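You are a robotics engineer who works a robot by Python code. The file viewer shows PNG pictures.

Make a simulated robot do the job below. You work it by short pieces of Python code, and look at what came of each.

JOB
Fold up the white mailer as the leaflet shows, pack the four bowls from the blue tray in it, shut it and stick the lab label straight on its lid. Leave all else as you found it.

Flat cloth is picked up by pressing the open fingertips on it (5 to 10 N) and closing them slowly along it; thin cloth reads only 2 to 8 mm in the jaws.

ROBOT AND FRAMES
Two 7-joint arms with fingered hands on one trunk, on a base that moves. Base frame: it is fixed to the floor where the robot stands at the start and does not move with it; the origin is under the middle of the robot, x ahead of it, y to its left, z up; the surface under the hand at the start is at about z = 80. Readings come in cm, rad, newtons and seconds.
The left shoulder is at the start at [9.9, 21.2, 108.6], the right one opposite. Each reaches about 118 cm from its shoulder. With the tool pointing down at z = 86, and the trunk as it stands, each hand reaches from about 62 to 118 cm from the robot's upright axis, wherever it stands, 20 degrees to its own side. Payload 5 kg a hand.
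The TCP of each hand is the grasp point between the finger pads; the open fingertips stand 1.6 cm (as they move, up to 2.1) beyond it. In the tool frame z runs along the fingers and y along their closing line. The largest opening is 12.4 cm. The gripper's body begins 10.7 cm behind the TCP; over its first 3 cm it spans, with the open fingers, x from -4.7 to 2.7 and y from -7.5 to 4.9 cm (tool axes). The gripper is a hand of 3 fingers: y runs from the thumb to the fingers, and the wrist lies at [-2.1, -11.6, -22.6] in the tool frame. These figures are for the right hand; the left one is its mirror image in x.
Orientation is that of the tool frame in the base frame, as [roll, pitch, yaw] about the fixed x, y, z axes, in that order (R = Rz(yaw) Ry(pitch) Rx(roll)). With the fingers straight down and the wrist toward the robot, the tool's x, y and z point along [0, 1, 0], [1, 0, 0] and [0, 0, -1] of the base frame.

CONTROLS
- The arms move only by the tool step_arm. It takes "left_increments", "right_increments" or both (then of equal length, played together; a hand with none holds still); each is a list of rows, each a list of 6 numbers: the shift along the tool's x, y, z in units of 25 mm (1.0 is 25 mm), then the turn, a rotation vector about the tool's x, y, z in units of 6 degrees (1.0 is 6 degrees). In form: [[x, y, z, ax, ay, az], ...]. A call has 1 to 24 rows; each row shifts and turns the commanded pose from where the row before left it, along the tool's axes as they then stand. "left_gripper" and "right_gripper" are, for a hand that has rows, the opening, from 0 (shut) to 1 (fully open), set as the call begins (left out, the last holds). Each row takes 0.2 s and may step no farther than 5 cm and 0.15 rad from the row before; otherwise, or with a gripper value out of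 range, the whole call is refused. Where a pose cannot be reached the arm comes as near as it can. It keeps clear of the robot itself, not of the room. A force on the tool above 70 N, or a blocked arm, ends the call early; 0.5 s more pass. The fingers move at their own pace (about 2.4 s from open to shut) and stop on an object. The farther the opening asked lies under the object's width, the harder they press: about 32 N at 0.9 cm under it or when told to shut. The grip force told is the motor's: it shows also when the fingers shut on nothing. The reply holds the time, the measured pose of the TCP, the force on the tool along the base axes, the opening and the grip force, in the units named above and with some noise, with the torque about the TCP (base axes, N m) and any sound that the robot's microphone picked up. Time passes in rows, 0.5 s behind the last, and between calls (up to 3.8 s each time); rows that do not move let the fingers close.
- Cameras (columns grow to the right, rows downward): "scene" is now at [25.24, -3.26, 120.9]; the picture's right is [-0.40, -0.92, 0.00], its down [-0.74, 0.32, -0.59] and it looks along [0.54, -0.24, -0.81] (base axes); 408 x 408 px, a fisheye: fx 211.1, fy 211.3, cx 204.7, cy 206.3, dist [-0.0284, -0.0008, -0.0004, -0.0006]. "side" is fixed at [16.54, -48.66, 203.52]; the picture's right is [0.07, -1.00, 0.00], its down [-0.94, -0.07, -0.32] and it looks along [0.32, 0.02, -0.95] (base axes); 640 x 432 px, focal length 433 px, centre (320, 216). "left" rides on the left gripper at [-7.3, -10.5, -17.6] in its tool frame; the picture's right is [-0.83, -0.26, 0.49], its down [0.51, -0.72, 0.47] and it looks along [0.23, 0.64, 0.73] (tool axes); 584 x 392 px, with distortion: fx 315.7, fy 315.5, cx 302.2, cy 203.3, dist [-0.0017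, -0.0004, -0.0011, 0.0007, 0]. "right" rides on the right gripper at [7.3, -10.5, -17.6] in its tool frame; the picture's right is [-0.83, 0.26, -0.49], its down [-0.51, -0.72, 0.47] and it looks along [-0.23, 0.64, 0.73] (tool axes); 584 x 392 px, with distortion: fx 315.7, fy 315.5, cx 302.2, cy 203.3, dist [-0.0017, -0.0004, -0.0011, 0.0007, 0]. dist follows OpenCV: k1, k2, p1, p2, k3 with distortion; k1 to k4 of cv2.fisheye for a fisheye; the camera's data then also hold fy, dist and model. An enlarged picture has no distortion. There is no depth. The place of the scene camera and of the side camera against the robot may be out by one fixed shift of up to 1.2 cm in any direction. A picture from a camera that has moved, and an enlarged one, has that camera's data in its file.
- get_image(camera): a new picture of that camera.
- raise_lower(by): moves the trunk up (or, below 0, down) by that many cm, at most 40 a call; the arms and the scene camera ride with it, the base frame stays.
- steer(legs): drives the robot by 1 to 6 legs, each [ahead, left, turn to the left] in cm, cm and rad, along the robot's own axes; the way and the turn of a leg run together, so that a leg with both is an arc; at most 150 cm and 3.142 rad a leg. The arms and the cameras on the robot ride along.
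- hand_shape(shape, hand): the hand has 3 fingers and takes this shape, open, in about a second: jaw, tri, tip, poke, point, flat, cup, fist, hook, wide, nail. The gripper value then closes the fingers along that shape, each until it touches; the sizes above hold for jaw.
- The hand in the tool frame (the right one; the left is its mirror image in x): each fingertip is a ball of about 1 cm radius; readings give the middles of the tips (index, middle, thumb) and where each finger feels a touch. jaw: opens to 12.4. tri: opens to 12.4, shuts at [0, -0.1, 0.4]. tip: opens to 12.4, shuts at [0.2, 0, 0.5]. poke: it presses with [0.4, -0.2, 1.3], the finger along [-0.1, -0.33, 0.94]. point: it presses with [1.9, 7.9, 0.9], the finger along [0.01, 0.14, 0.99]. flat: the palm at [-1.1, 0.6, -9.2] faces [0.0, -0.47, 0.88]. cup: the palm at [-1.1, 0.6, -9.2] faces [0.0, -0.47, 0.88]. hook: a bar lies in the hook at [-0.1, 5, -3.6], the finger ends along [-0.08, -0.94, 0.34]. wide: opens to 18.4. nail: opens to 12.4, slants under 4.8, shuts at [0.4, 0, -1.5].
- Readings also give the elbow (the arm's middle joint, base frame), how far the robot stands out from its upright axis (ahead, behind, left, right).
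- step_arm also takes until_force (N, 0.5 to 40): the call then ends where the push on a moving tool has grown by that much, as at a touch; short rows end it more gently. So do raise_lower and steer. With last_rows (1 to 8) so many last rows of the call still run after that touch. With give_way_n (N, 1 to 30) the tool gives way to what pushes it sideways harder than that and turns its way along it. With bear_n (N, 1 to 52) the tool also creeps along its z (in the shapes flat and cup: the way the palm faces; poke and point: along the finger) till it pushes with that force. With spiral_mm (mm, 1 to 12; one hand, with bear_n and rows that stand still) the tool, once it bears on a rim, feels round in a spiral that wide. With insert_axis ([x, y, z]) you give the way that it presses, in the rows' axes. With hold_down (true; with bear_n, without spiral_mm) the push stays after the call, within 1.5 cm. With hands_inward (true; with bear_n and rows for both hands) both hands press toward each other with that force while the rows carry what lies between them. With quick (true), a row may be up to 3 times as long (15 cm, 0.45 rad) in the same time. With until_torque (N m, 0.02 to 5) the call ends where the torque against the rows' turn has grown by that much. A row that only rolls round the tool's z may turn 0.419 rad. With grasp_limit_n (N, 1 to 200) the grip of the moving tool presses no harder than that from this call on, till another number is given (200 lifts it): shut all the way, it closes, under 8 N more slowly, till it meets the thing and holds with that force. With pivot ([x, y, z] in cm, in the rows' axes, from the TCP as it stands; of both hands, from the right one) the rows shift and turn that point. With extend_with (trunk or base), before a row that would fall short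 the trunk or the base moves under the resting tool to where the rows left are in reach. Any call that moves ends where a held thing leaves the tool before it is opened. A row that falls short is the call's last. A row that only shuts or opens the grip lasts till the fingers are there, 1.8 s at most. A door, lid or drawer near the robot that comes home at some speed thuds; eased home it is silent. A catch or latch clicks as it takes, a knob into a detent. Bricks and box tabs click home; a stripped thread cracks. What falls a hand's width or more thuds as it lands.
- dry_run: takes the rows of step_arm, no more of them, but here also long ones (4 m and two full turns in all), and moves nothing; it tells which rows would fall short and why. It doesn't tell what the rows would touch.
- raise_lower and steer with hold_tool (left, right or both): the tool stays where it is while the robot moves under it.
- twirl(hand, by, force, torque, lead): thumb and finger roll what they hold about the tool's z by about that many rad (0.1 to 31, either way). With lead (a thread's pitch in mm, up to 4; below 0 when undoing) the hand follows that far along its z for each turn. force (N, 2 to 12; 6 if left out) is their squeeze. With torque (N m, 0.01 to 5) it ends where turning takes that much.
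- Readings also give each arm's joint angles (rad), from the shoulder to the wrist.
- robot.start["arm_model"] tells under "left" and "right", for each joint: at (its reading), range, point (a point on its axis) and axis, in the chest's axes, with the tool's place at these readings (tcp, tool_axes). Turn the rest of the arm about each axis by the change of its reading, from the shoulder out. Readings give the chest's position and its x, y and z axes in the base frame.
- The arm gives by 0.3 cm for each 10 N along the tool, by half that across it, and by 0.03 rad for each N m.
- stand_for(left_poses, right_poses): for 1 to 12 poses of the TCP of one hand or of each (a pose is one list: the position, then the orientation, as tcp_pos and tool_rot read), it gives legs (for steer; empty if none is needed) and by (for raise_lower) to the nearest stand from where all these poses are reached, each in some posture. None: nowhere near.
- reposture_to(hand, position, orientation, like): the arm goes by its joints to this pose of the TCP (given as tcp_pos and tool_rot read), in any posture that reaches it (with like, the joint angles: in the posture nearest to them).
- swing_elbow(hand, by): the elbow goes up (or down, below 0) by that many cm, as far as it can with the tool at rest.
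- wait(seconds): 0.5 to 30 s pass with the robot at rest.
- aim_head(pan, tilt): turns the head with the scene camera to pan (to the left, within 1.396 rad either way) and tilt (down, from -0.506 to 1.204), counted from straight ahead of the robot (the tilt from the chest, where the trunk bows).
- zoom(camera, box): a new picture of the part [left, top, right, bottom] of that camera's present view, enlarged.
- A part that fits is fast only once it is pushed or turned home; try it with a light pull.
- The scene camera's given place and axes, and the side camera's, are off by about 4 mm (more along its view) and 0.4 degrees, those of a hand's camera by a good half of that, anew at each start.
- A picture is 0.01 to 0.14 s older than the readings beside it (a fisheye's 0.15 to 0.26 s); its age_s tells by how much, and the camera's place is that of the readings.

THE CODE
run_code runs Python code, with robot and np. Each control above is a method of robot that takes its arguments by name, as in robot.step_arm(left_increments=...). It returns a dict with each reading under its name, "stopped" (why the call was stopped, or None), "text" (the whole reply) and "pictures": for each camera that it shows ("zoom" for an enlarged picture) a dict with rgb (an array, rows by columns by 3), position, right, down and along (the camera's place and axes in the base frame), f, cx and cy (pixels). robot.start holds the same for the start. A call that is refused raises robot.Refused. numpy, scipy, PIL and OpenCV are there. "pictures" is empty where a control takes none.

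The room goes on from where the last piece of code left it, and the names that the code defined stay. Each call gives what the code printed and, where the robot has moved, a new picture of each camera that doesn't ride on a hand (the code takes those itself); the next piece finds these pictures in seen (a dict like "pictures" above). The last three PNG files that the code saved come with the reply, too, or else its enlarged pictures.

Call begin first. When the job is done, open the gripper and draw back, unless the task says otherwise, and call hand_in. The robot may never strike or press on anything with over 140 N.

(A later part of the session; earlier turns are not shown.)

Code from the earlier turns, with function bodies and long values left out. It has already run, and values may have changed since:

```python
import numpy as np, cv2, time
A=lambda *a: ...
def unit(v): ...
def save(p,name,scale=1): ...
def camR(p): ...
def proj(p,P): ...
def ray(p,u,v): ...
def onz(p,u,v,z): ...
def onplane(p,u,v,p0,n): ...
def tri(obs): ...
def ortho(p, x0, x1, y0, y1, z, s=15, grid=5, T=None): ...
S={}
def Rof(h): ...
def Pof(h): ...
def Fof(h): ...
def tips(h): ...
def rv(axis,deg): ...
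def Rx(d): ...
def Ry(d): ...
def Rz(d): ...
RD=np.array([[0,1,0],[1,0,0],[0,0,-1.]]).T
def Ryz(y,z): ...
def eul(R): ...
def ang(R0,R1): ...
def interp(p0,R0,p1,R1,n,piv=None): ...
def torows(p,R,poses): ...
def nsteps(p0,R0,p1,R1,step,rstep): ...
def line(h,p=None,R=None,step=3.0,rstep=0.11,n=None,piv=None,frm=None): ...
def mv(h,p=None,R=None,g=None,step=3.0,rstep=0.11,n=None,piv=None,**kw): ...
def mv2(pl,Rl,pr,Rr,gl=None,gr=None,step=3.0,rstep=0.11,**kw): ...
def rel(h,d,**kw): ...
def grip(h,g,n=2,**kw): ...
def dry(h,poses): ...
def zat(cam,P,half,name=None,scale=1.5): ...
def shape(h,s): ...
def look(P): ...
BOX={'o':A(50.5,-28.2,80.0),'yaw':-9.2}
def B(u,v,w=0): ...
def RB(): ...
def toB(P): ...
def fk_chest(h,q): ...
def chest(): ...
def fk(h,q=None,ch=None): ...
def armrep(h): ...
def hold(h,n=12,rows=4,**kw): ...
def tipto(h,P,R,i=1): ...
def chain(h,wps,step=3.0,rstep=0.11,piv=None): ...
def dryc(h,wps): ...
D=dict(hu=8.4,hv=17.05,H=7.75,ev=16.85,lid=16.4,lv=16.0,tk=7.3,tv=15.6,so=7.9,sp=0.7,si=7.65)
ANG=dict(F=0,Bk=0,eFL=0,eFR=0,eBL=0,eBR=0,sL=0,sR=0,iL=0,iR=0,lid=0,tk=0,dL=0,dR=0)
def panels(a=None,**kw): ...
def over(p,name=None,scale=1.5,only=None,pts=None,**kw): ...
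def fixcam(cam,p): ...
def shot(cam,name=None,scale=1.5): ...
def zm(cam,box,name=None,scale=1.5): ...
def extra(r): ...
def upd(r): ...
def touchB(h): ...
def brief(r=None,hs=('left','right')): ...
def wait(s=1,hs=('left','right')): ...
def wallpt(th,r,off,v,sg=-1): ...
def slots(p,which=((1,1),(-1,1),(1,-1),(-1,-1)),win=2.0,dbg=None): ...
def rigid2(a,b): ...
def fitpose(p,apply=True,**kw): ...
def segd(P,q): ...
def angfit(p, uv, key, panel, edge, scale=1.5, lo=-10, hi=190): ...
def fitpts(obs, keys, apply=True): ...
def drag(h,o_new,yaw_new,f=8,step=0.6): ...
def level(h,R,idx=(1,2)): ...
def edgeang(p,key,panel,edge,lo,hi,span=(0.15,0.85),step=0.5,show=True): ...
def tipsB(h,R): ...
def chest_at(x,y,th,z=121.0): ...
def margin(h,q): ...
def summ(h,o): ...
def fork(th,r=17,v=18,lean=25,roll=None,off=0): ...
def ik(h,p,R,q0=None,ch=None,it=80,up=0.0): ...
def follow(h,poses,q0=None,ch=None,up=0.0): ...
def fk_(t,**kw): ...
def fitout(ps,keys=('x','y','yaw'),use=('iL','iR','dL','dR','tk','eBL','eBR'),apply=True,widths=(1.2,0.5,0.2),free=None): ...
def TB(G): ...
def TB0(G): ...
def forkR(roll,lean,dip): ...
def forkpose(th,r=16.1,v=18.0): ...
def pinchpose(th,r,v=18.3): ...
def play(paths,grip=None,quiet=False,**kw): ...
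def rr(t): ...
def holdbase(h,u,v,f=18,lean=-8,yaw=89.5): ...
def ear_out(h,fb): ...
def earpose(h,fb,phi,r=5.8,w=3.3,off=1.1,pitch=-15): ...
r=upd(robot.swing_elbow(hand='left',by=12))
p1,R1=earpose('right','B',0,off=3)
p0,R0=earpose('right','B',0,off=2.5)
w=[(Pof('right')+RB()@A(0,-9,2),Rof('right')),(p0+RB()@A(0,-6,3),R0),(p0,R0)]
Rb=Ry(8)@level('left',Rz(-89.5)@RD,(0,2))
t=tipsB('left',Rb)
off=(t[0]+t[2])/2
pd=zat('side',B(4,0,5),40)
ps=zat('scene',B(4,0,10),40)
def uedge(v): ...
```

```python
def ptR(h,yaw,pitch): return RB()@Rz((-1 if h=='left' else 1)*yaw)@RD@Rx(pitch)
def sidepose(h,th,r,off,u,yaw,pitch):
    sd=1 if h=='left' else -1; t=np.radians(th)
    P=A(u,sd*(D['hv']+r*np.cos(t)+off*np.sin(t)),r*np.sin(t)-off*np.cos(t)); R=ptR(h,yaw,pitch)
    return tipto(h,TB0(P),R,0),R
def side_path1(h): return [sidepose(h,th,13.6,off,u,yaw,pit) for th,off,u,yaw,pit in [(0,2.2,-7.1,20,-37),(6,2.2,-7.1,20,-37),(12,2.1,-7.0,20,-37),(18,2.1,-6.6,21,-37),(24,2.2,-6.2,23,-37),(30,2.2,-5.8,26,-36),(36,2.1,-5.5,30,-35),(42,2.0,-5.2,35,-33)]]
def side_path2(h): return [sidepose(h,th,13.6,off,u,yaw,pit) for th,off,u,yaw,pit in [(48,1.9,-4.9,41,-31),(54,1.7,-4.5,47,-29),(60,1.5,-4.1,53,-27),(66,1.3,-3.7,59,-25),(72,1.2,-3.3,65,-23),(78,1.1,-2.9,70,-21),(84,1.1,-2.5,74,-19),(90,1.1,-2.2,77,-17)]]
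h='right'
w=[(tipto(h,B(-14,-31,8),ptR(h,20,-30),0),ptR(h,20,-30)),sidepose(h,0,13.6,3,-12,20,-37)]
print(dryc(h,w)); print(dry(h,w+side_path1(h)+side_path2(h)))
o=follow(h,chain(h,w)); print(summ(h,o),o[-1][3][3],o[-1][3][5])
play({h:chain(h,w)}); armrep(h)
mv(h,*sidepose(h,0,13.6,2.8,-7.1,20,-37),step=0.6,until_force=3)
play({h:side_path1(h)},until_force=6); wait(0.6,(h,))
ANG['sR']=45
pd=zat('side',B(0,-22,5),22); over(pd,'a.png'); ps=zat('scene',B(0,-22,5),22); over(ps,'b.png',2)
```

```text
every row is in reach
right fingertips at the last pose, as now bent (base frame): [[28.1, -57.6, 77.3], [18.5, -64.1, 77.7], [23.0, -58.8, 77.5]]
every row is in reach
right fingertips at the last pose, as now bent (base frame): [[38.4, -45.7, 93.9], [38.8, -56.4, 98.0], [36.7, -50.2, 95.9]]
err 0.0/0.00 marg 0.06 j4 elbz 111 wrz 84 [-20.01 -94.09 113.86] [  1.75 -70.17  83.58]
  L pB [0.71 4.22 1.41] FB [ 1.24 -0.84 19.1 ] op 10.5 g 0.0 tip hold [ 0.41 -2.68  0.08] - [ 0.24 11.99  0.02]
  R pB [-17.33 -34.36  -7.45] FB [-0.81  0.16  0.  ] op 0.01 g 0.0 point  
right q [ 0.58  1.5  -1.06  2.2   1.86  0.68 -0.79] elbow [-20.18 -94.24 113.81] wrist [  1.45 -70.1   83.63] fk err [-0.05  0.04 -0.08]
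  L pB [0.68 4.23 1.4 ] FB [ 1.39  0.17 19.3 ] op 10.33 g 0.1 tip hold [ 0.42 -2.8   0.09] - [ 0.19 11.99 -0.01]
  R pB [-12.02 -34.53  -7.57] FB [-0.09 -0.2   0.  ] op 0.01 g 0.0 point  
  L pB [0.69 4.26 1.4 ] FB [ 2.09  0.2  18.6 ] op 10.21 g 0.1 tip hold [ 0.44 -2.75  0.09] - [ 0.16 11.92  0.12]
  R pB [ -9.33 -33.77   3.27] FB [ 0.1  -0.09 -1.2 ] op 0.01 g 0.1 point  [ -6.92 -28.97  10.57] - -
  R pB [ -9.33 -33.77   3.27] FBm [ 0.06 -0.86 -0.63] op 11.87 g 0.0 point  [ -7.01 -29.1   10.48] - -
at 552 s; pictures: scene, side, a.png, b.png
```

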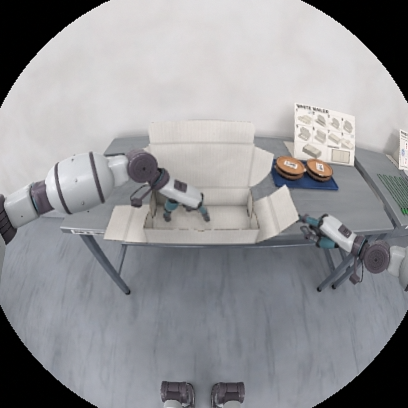

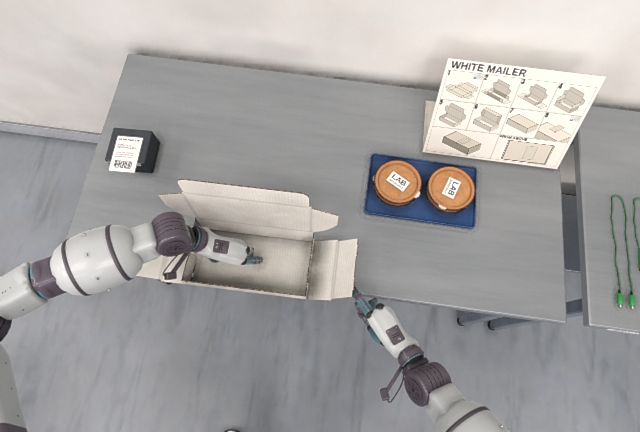

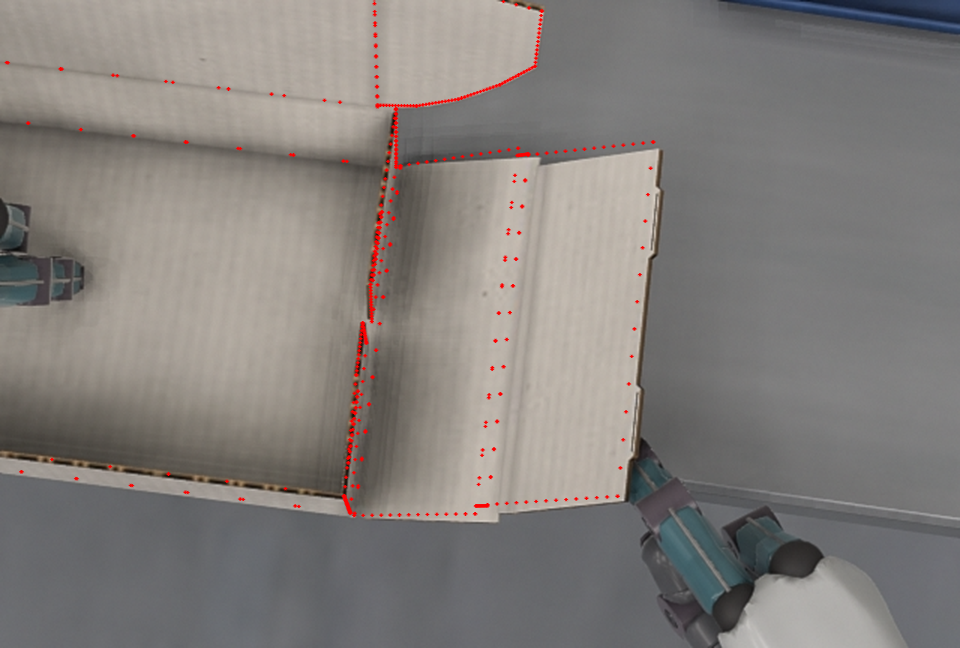

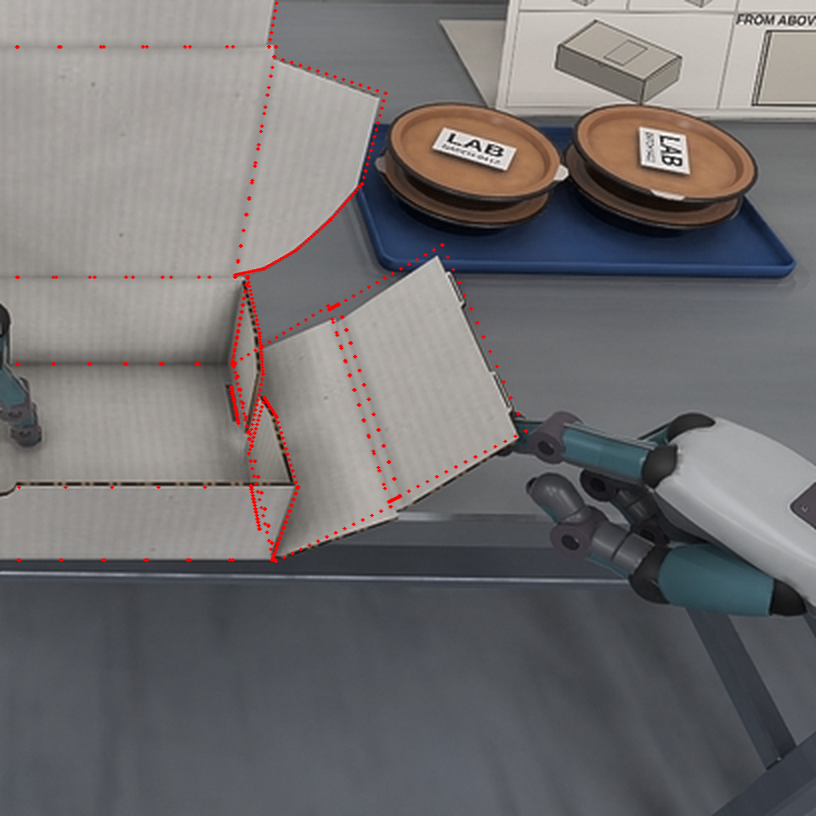

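```python
def side_path2(h): return [sidepose(h,th,r,off,u,yaw,pit) for th,r,off,u,yaw,pit in [(48,13.2,1.9,-4.9,41,-31),(54,12.8,1.7,-4.5,47,-29),(60,12.6,1.5,-4.1,53,-27),(66,12.6,1.3,-3.7,59,-25),(72,12.7,1.2,-3.3,65,-23),(78,12.9,1.1,-2.9,70,-21),(84,13.1,1.1,-2.5,74,-19),(90,13.3,1.1,-2.2,77,-17),(96,13.3,1.1,-2.2,77,-17)]]
play({h:side_path2(h)},until_force=6); wait(0.6,(h,))
ANG['sR']=90; ANG['iR']=14
pd=zat('side',B(0,-18,8),20); over(pd,'a.png'); ps=zat('scene',B(0,-18,8),18); over(ps,'b.png',2); over(shot('left'),'c.png')
```

```text
L pB [0.58 4.35 1.44] FB [ 1.17  2.66 18.1 ] op 10.43 g 0.1 tip hold [ 0.33 -2.49  0.11] - [-0.02 12.14  0.06]
  R pB [ -2.31 -24.32  11.29] FB [ 0.22 -0.49 -0.6 ] op 11.87 g 0.1 point  [ -2.88 -15.75  12.95] - -
  R pB [ -2.31 -24.34  11.29] FBm [ 0.46 -1.57 -0.09] op 11.87 g 0.0 point  [ -2.83 -15.65  12.99] - -
at 564 s; pictures: scene, side, a.png, b.png, c.png
```

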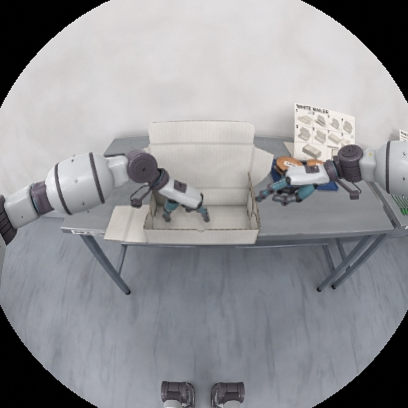

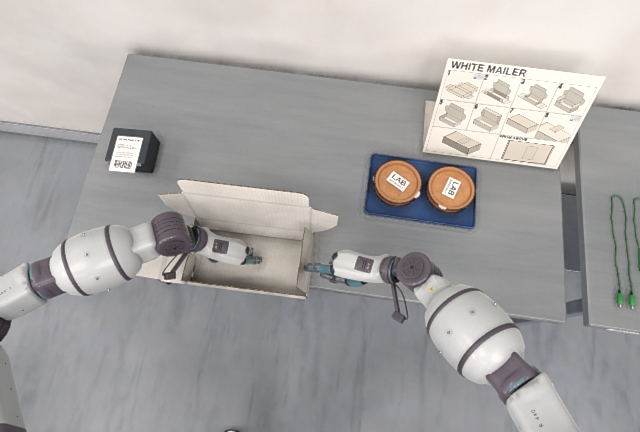

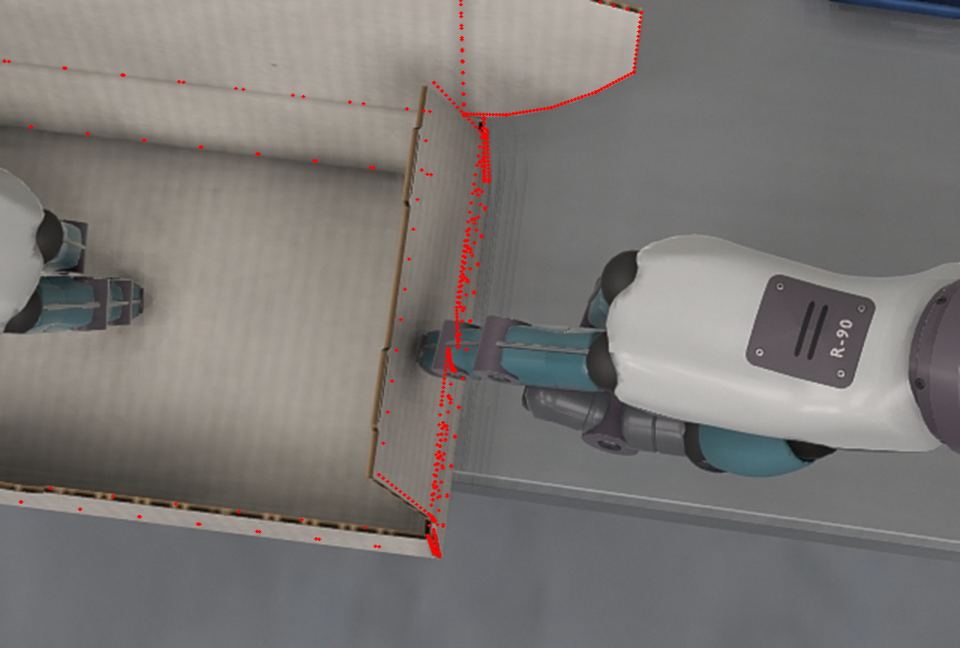

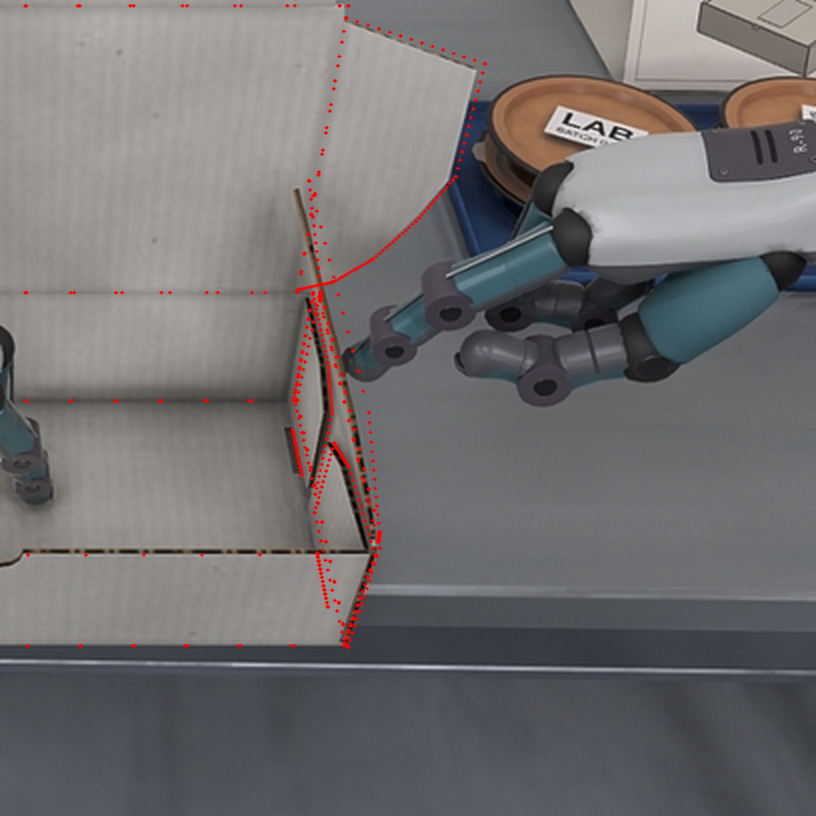

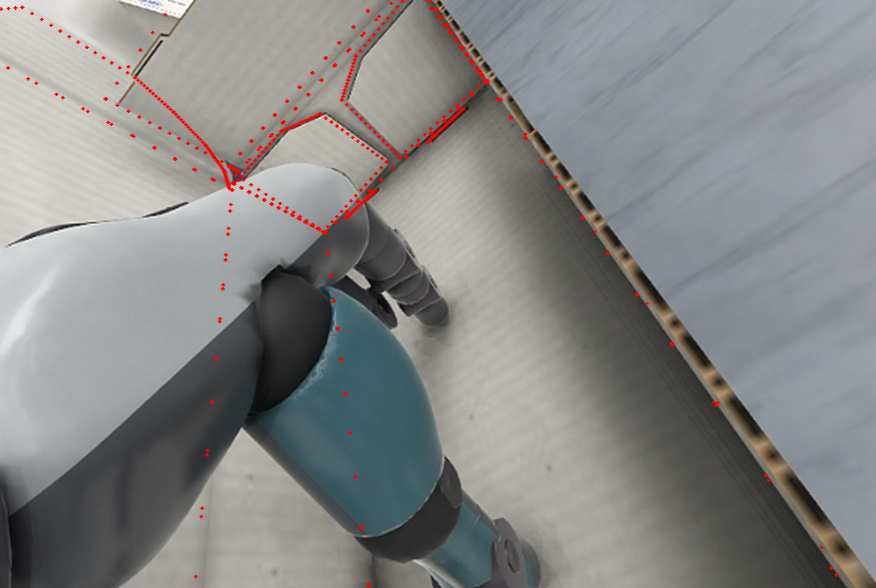

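```python
def rollpose(h,psi,r=5.4,off=1.1,u=-1.5,yaw=80):
    sd=1 if h=='left' else -1; t=np.radians(psi); t2=t/2
    c=A(D['hv']-0.7*np.sin(t2),7.9+0.7*np.cos(t2)); d=A(-np.sin(t),np.cos(t)); n=A(np.cos(t),np.sin(t)); q=c+r*d+off*n
    R=ptR(h,yaw,np.interp(psi,[20,60,120],[-17,-10,10]))
    return tipto(h,B(u,sd*q[0],q[1]),R,0),R
path=[rollpose(h,t,r=np.interp(t,[20,120],[4.8,5.3])) for t in np.arange(24,121,8)]
print(dry(h,path))
play({h:path[:6]},until_force=8); wait(0.6,(h,)); pl1=shot('left')
play({h:path[6:]},until_force=8); wait(0.6,(h,))
ANG['iR']=120
pd=zat('side',B(0,-15,8),18); over(pd,'a.png'); ps=zat('scene',B(0,-15,6),14); over(ps,'b.png',2); save(np.hstack([over(pl1,None,1.2,iR=64),over(shot('left'),None,1.2)]),'c.png')
```

```text
every row is in reach
right fingertips at the last pose, as now bent (base frame): [[39.5, -39.0, 86.6], [41.2, -46.8, 94.9], [38.4, -42.2, 90.6]]
  L pB [0.56 4.38 1.43] FB [ 1.11  1.76 18.3 ] op 10.37 g 0.1 tip hold [ 0.3  -2.5   0.08] - [-0.05 12.07 -0.03]
  R pB [ -0.95 -20.53  10.49] FB [ 1.06 -1.15  0.8 ] op 0.01 g 0.0 point  [ -1.97 -11.6   11.17] - -
  R pB [ -0.97 -20.53  10.39] FBm [ 0.8  -1.06  1.94] op 0.01 g 0.1 point  [ -2.05 -11.55  11.02] - -
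  L pB [0.58 4.4  1.44] FB [ 0.29  2.22 19.  ] op 10.37 g 0.1 tip hold [ 0.39 -2.49  0.04] - [-0.05 12.07  0.  ]
  R pB [ -0.94 -19.12   7.98] FB [0.1 0.  1.5] op 11.91 g 0.0 point  [ -1.54 -11.58   5.94] - -
  R pB [ -0.95 -19.12   7.99] FBm [-0.37 -0.07  1.53] op 0.0 g 0.1 point  [ -1.44 -11.47   5.86] - -
at 573 s; pictures: scene, side, a.png, b.png, c.png
```

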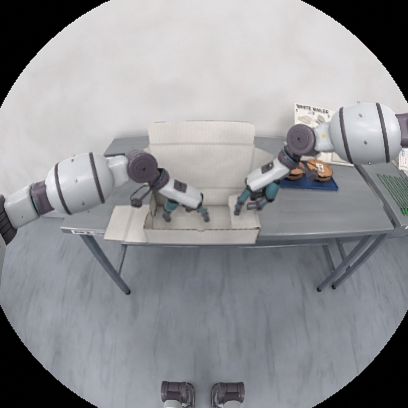

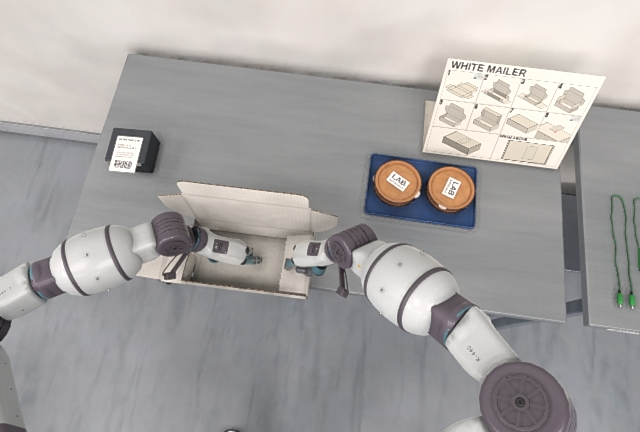

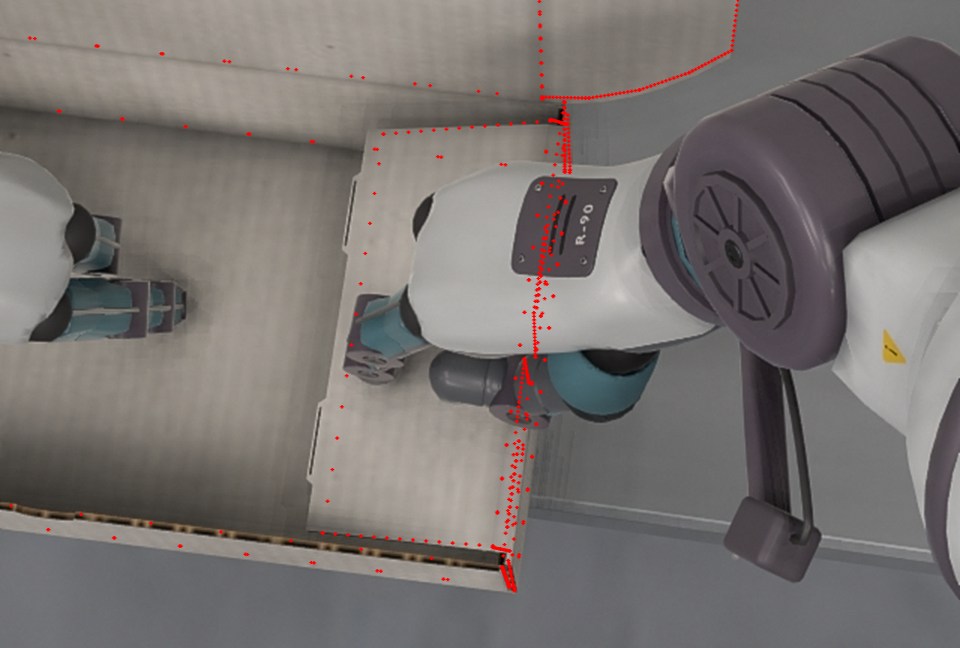

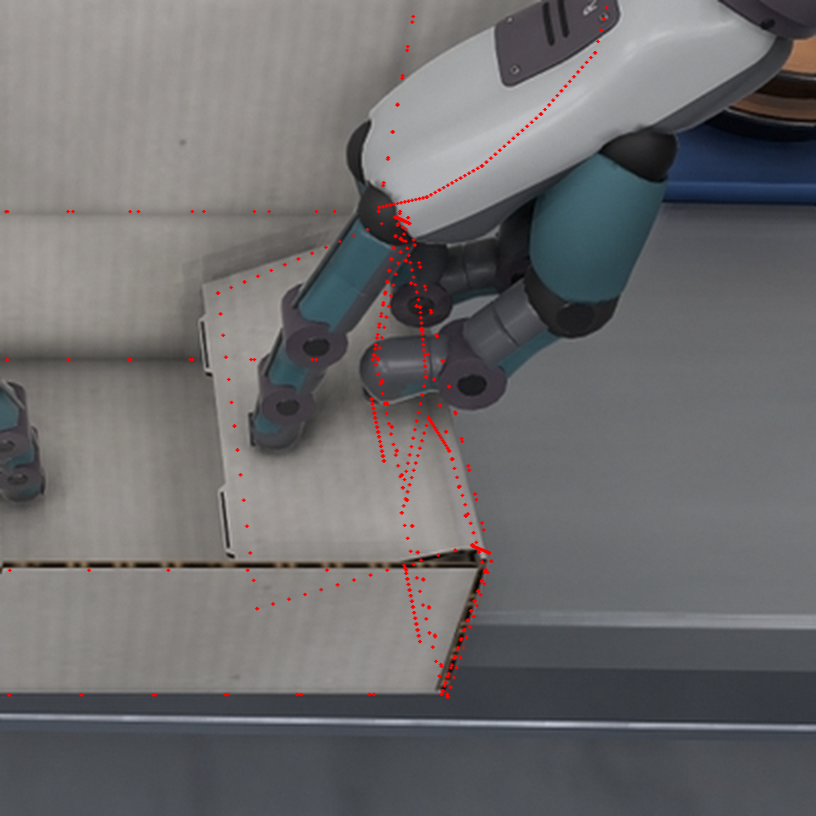

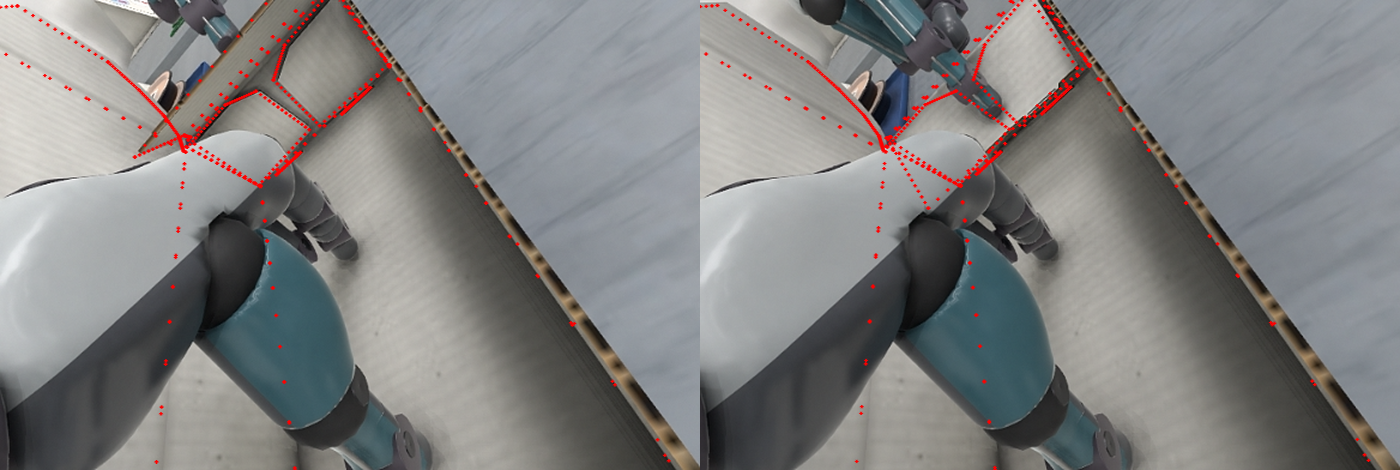

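```python
mv('right',*rollpose('right',120,r=5.3,u=-4.3),step=0.6,quiet=True)
mv('left',Pof('left')+[0,0,2],step=0.6,quiet=True)
mv('left',B(-1.5,8,15),ptR('left',78,0),quiet=True); shape('left','point'); print(S['left_fingertips'])
def inpose(h,psi,r=5.4,off=1.1,u=1.2,yaw=77):
    sd=-1 if h=='left' else 1; t=np.radians(psi); t2=t/2
    c=A(D['hv']-0.7*np.sin(t2),7.9+0.7*np.cos(t2)); d=A(-np.sin(t),np.cos(t)); n=A(np.cos(t),np.sin(t)); q=c+r*d+off*n
    R=ptR(h,yaw,np.interp(psi,[115,180],[-5,-20]))
    return tipto(h,B(u,sd*q[0],q[1]),R,0),R
p,R=inpose('left',118)
w=[(p+RB()@A(0,4,6),R),(p+RB()@A(0,0.7,1.5),R)]
print(dryc('left',w)); play({'left':chain('left',w,step=2)})
mv('left',*inpose('left',122),step=0.4,until_force=4); wait(0.6); armrep('left')
pd=zat('side',B(0,-10,8),22); over(pd,'a.png'); ps=zat('scene',B(0,-10,6),18); over(ps,'b.png',2)
```

```text
[[-1.83, 7.96, 0.01], [1.4, -0.88, -6.35], [-2.63, 5.08, -2.69]]
every row is in reach
left fingertips at the last pose, as now bent (base frame): [[42.3, -38.4, 88.5], [43.9, -28.3, 93.9], [41.1, -35.3, 90.8]]
  L pB [ 1.12 -2.5   7.35] FB [-0.89 -0.14  0.1 ] op 0.02 g 0.1 point  
  R pB [ -3.56 -19.02   7.7 ] FB [0.29 0.21 0.7 ] op 11.89 g 0.1 point  [ -4.09 -11.6    5.53] - -
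  L pB [ 1.29 -3.16  5.65] FB [0.3  0.01 0.3 ] op 0.02 g 0.0 point  
  R pB [ -3.58 -19.03   7.69] FB [-0.16  1.19  1.1 ] op 11.89 g 0.0 point  [ -4.1  -11.57   5.59] - -
  L pB [ 1.3  -3.15  5.66] FBm [-0.26 -0.   -0.53] op 0.02 g 0.1 point  
  R pB [ -3.58 -19.04   7.69] FBm [0.12 0.91 0.58] op 11.89 g 0.1 point  [ -4.1  -11.57   5.59] - -
left q [ 1.78  0.71 -1.44  1.81  1.56 -0.83 -0.35] elbow [ 21.25  22.22 108.41] wrist [ 42.68 -16.53 106.92] fk err [0.06 0.16 0.02]
at 585 s; pictures: scene, side, a.png, b.png
```

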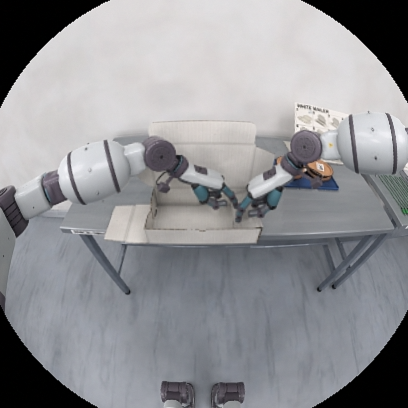

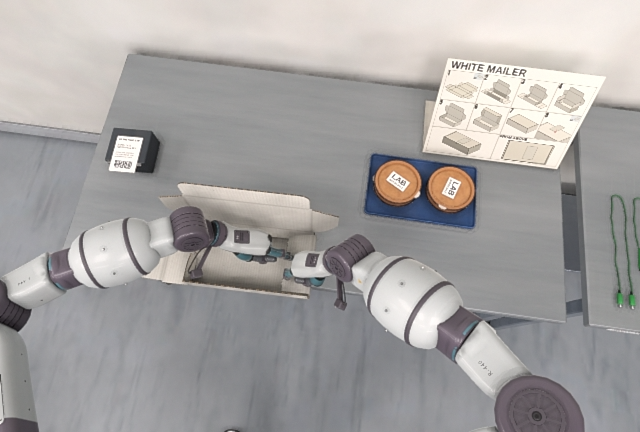

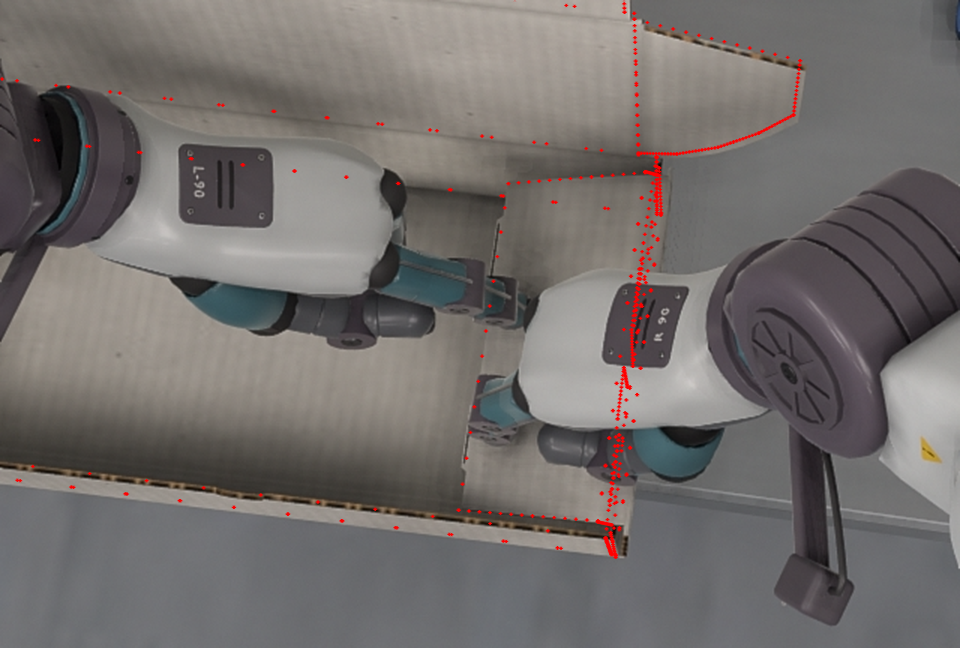

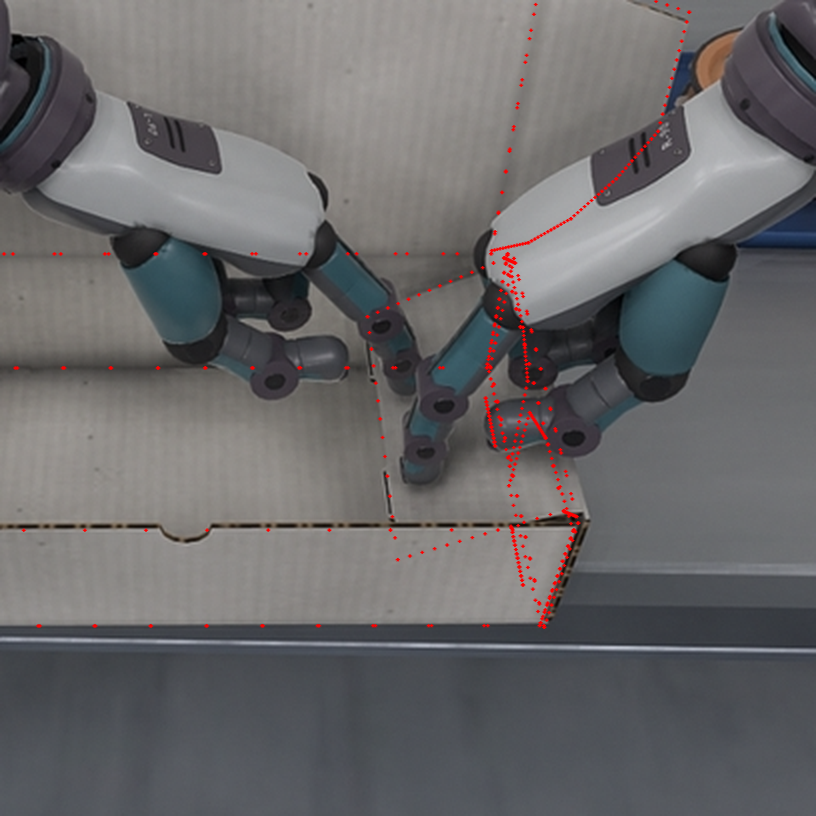

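```python
mv('left',*inpose('left',125,r=5.2),step=0.4,until_force=4,quiet=True)
mv('right',Pof('right')+RB()@A(0,-1.5,5),step=0.8,quiet=True)
Rk=ptR('right',80,-15)
play({'right':chain('right',[(tipto('right',B(0,-22,12),Rk,0),Rk),(tipto('right',B(1,-21,4.5),Rk,0),Rk)],step=2)},quiet=True)
pd=zat('side',B(0,-10,8),22); over(pd,'a.png')
mv('right',tipto('right',B(1,-18.5,4.5),Rk,0),Rk,step=0.4,until_force=4); wait(0.6)
pd=zat('side',B(0,-10,8),22); over(pd,'c.png'); ps=zat('scene',B(0,-12,6),16); over(ps,'b.png',2)
```

```text
L pB [ 1.37 -3.47  5.2 ] FB [-0.04  0.9   0.8 ] op 11.89 g 0.1 point  [  0.76 -12.23   5.51] - -
  R pB [  1.42 -26.4    2.66] FB [ 0.29 -1.79 -0.5 ] op 11.88 g 0.0 point  [  0.33 -17.92   3.98] - -
  L pB [ 1.37 -3.48  5.22] FBm [-0.1   1.7   1.35] op 0.0 g 0.1 point  [  0.83 -12.45   5.52] - -
  R pB [  1.44 -26.4    2.66] FBm [-0.06 -2.27 -0.48] op 11.88 g 0.0 point  [  0.39 -17.78   4.06] - -
at 594 s; pictures: scene, side, a.png, c.png, b.png
```

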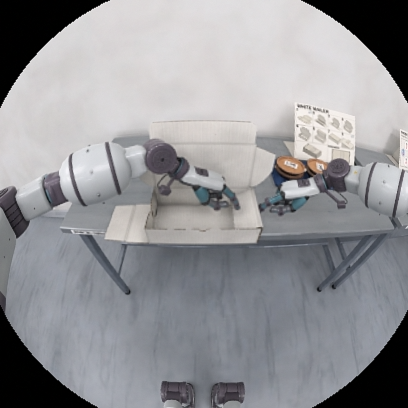

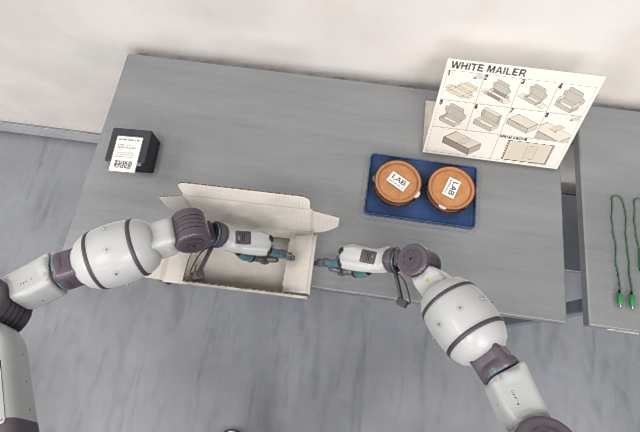

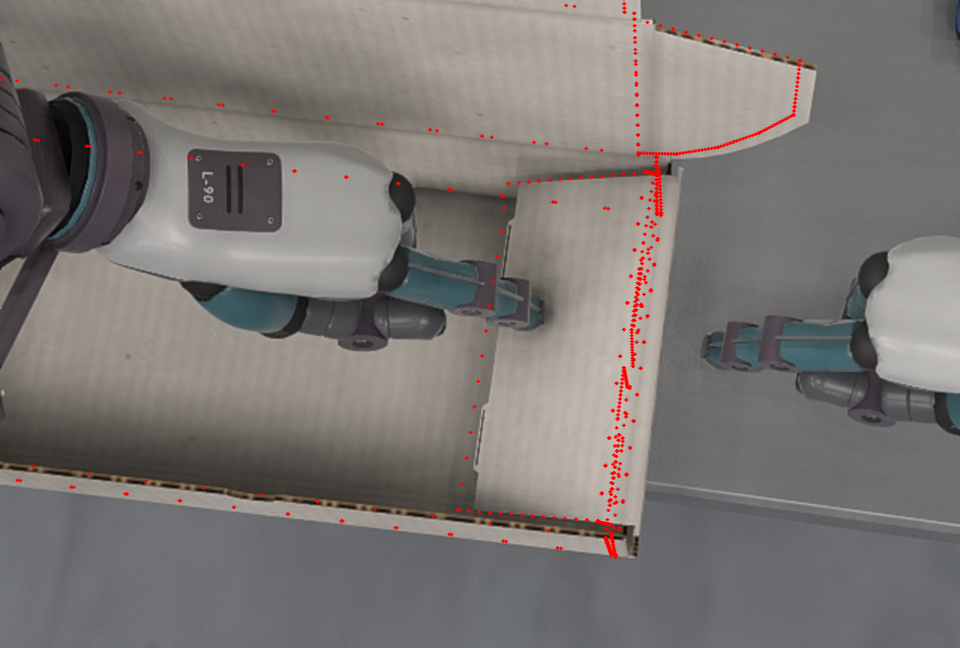

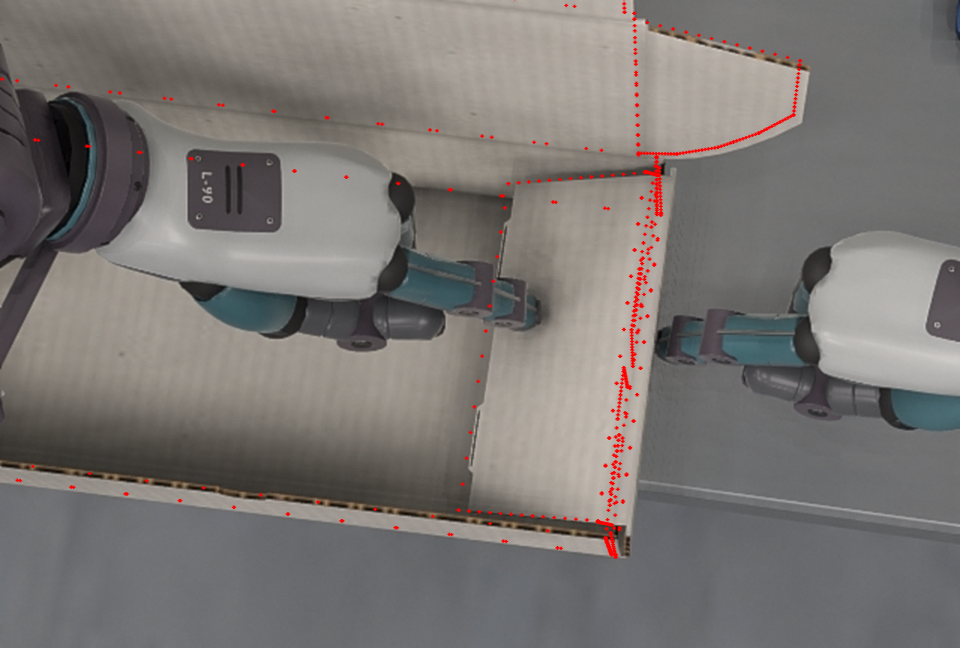

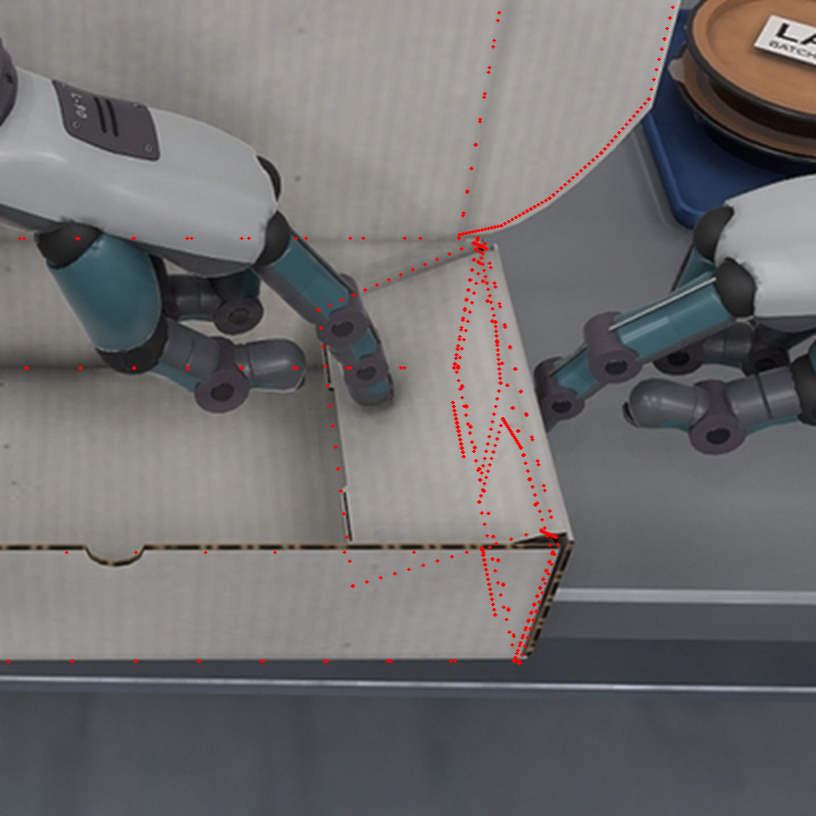

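```python
BOX['o']=B(0.1,-0.45,0)
mv('right',tipto('right',B(1,-18.2,6.6),Rk,0),Rk,step=0.4,until_force=5,quiet=True); brief()
for seq in [(128,134,140),(146,152,158),(163,168)]:
    play({'left':[inpose('left',t,r=np.interp(t,[125,160],[5.0,5.6]),u=0.8) for t in seq]},until_force=9,quiet=True); wait(0.6)
ANG['iR']=168
pd=zat('side',B(0,-12,6),18); over(pd,'c.png'); ps=zat('scene',B(0,-14,5),14); over(ps,'b.png',2); shot('left','a.png')
```

```text
L pB [ 1.27 -3.03  5.22] FB [-0.27  1.49  2.3 ] op 11.91 g 0.0 point  [  0.77 -11.88   5.61] - -
  R pB [  1.84 -25.61   4.56] FB [-0.41 -1.82 -1.1 ] op 11.88 g 0.0 point  [  0.71 -16.84   6.04] - -
  L pB [ 0.9  -4.29  3.36] FBm [0.98 1.96 2.47] op 0.01 g 0.0 point  [  0.5  -13.19   4.3 ] - -
  R pB [  1.81 -25.64   4.58] FBm [-0.59 -2.59 -0.65] op 0.0 g 0.0 point  [  0.79 -16.85   6.07] - -
  L pB [ 0.98 -5.4   1.29] FBm [0.   1.97 0.97] op 11.9 g 0.1 point  [  0.4  -14.05   2.56] - -
  R pB [  1.8  -25.63   4.61] FBm [-0.3  -1.18  0.27] op 11.9 g 0.1 point  [  0.76 -16.81   6.14] - -
  > stopped in row 2 (left hand): the force on the tool changed by as much as was asked; the commanded pose now lies on the row's line, as far along as the tool got
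  L pB [ 1.24 -6.27  0.84] FBm [-0.6   6.91  1.16] op 0.0 g 0.0 point  [  0.6  -14.92   2.61] - -
  R pB [  1.88 -25.93   4.4 ] FBm [ 0.4  -7.2  -1.47] op 11.9 g 0.0 point  [  0.85 -17.41   5.85] - -
at 602 s; pictures: scene, side, c.png, b.png, a.png
```

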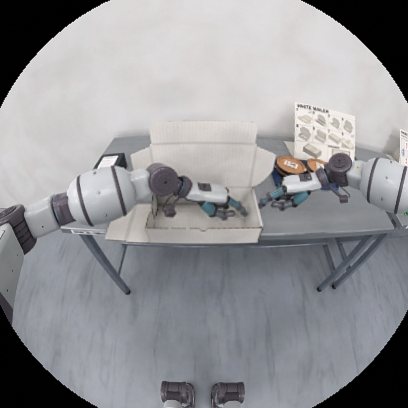

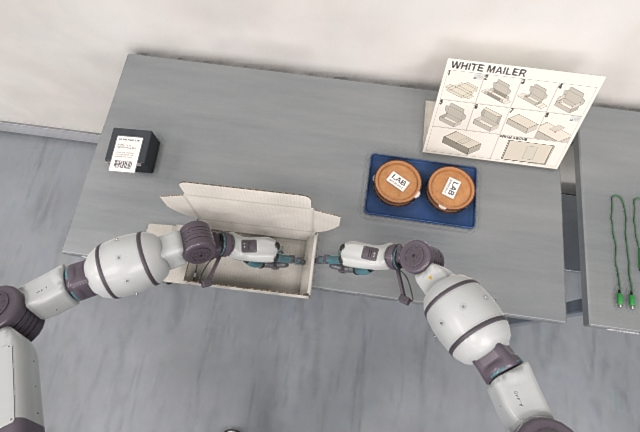

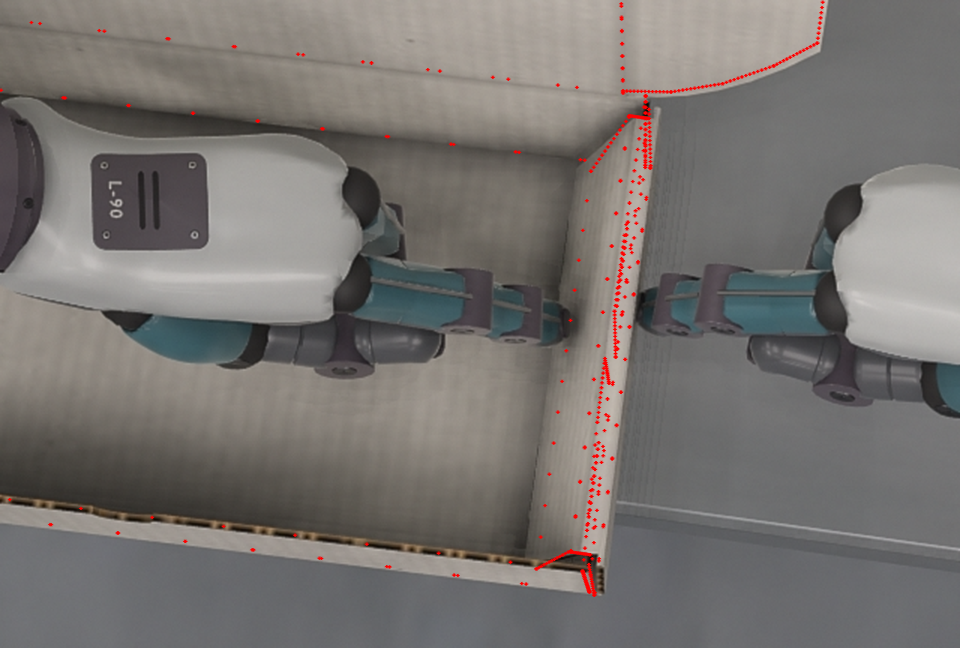

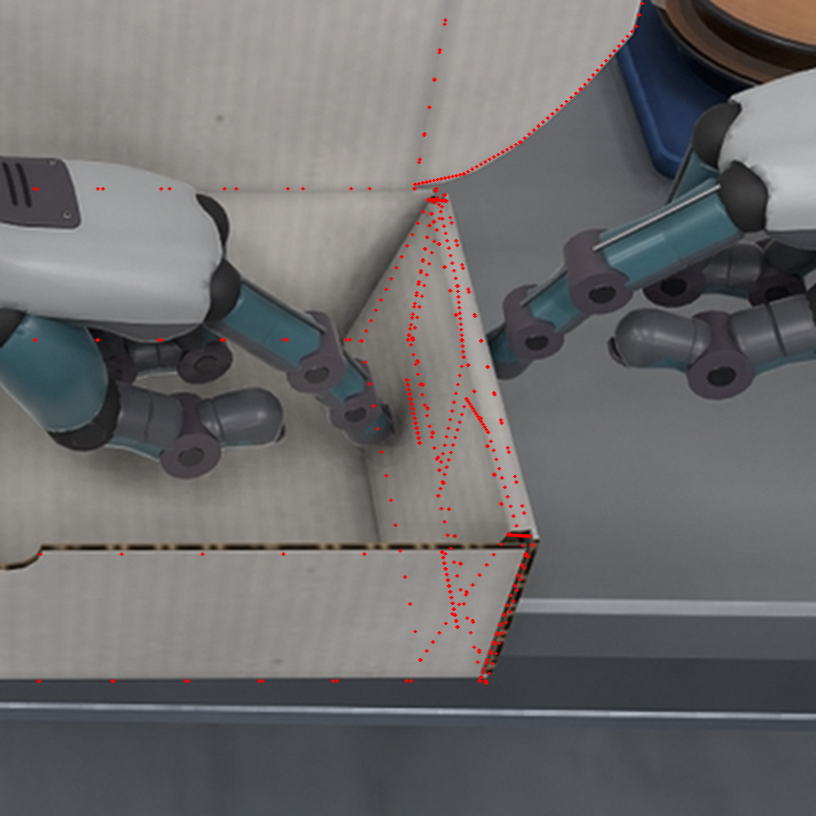

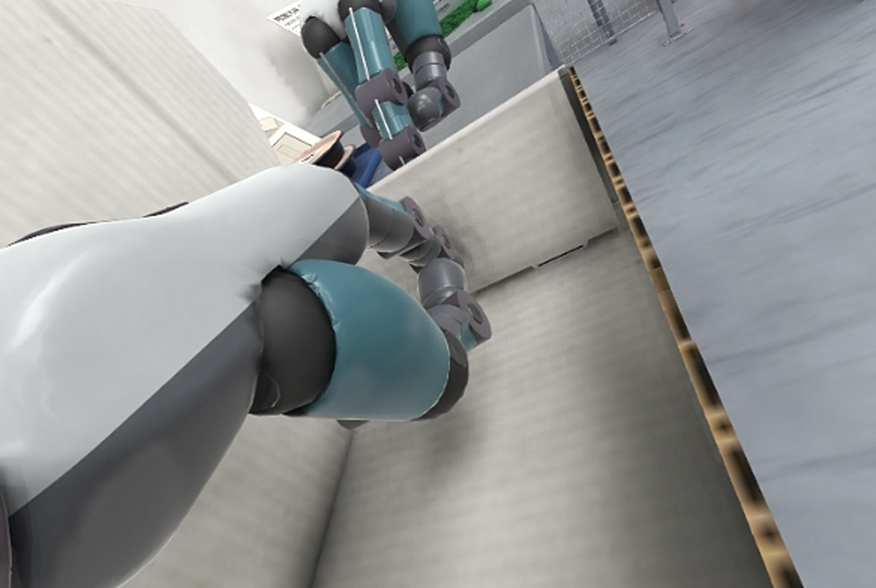

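```python
R=Rof('left')
for k in range(4):
    r=mv('left',Pof('left')+RB()@A(0,-0.45,-0.12),step=0.2,until_force=12,quiet=True); wait(0.6); print(toB(tips('left'))[0],toB(tips('right'))[0])
    if 'click' in r['text'] or abs(S['left_mean force'][1])>22: break
pd=zat('side',B(0,-12,6),18); over(pd,'c.png',iR=180); ps=zat('scene',B(0,-14,5),14); over(ps,'b.png',2,iR=180); shot('left','a.png')
```

```text
L pB [ 1.09 -6.38  0.72] FBm [-0.23 12.65  4.69] op 11.89 g 0.0 point  [  0.47 -15.01   2.46] - -
  R pB [  1.91 -26.15   4.43] FBm [  0.2  -11.5   -2.28] op 11.9 g 0.1 point  [  0.92 -17.58   5.84] - -
[  1.01 -13.89   3.03] [  1.36 -18.53   6.31]
  L pB [ 1.26 -6.88  0.64] FBm [-0.54 17.6   6.37] op 11.89 g 0.1 point  [  0.58 -15.3    2.39] - -
  R pB [  1.73 -26.25   4.48] FBm [  0.41 -15.68  -1.61] op 11.9 g 0.0 point  [  0.71 -17.83   5.88] - -
[  1.01 -14.36   3.  ] [  1.31 -18.73   6.51]
  L pB [ 1.22 -7.15  0.57] FBm [-1.   20.73  6.64] op 0.0 g 0.0 point  [  0.59 -15.89   2.52] - -
  R pB [  1.88 -26.45   4.44] FBm [  0.82 -21.38  -1.54] op 0.0 g 0.0 point  [  0.84 -17.79   5.81] - -
[  1.   -14.93   3.1 ] [  1.27 -18.84   6.34]
  L pB [ 1.26 -7.54  0.48] FBm [-0.86 20.58  8.07] op 0.0 g 0.0 point  [  0.58 -16.28   2.53] - -
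  R pB [  1.92 -26.36   4.4 ] FBm [  1.2  -20.56  -3.18] op 11.87 g 0.1 point  [  0.91 -17.83   5.86] - -
[  1.09 -15.21   2.98] [  1.31 -18.74   6.51]
at 608 s; pictures: scene, side, c.png, b.png, a.png
```

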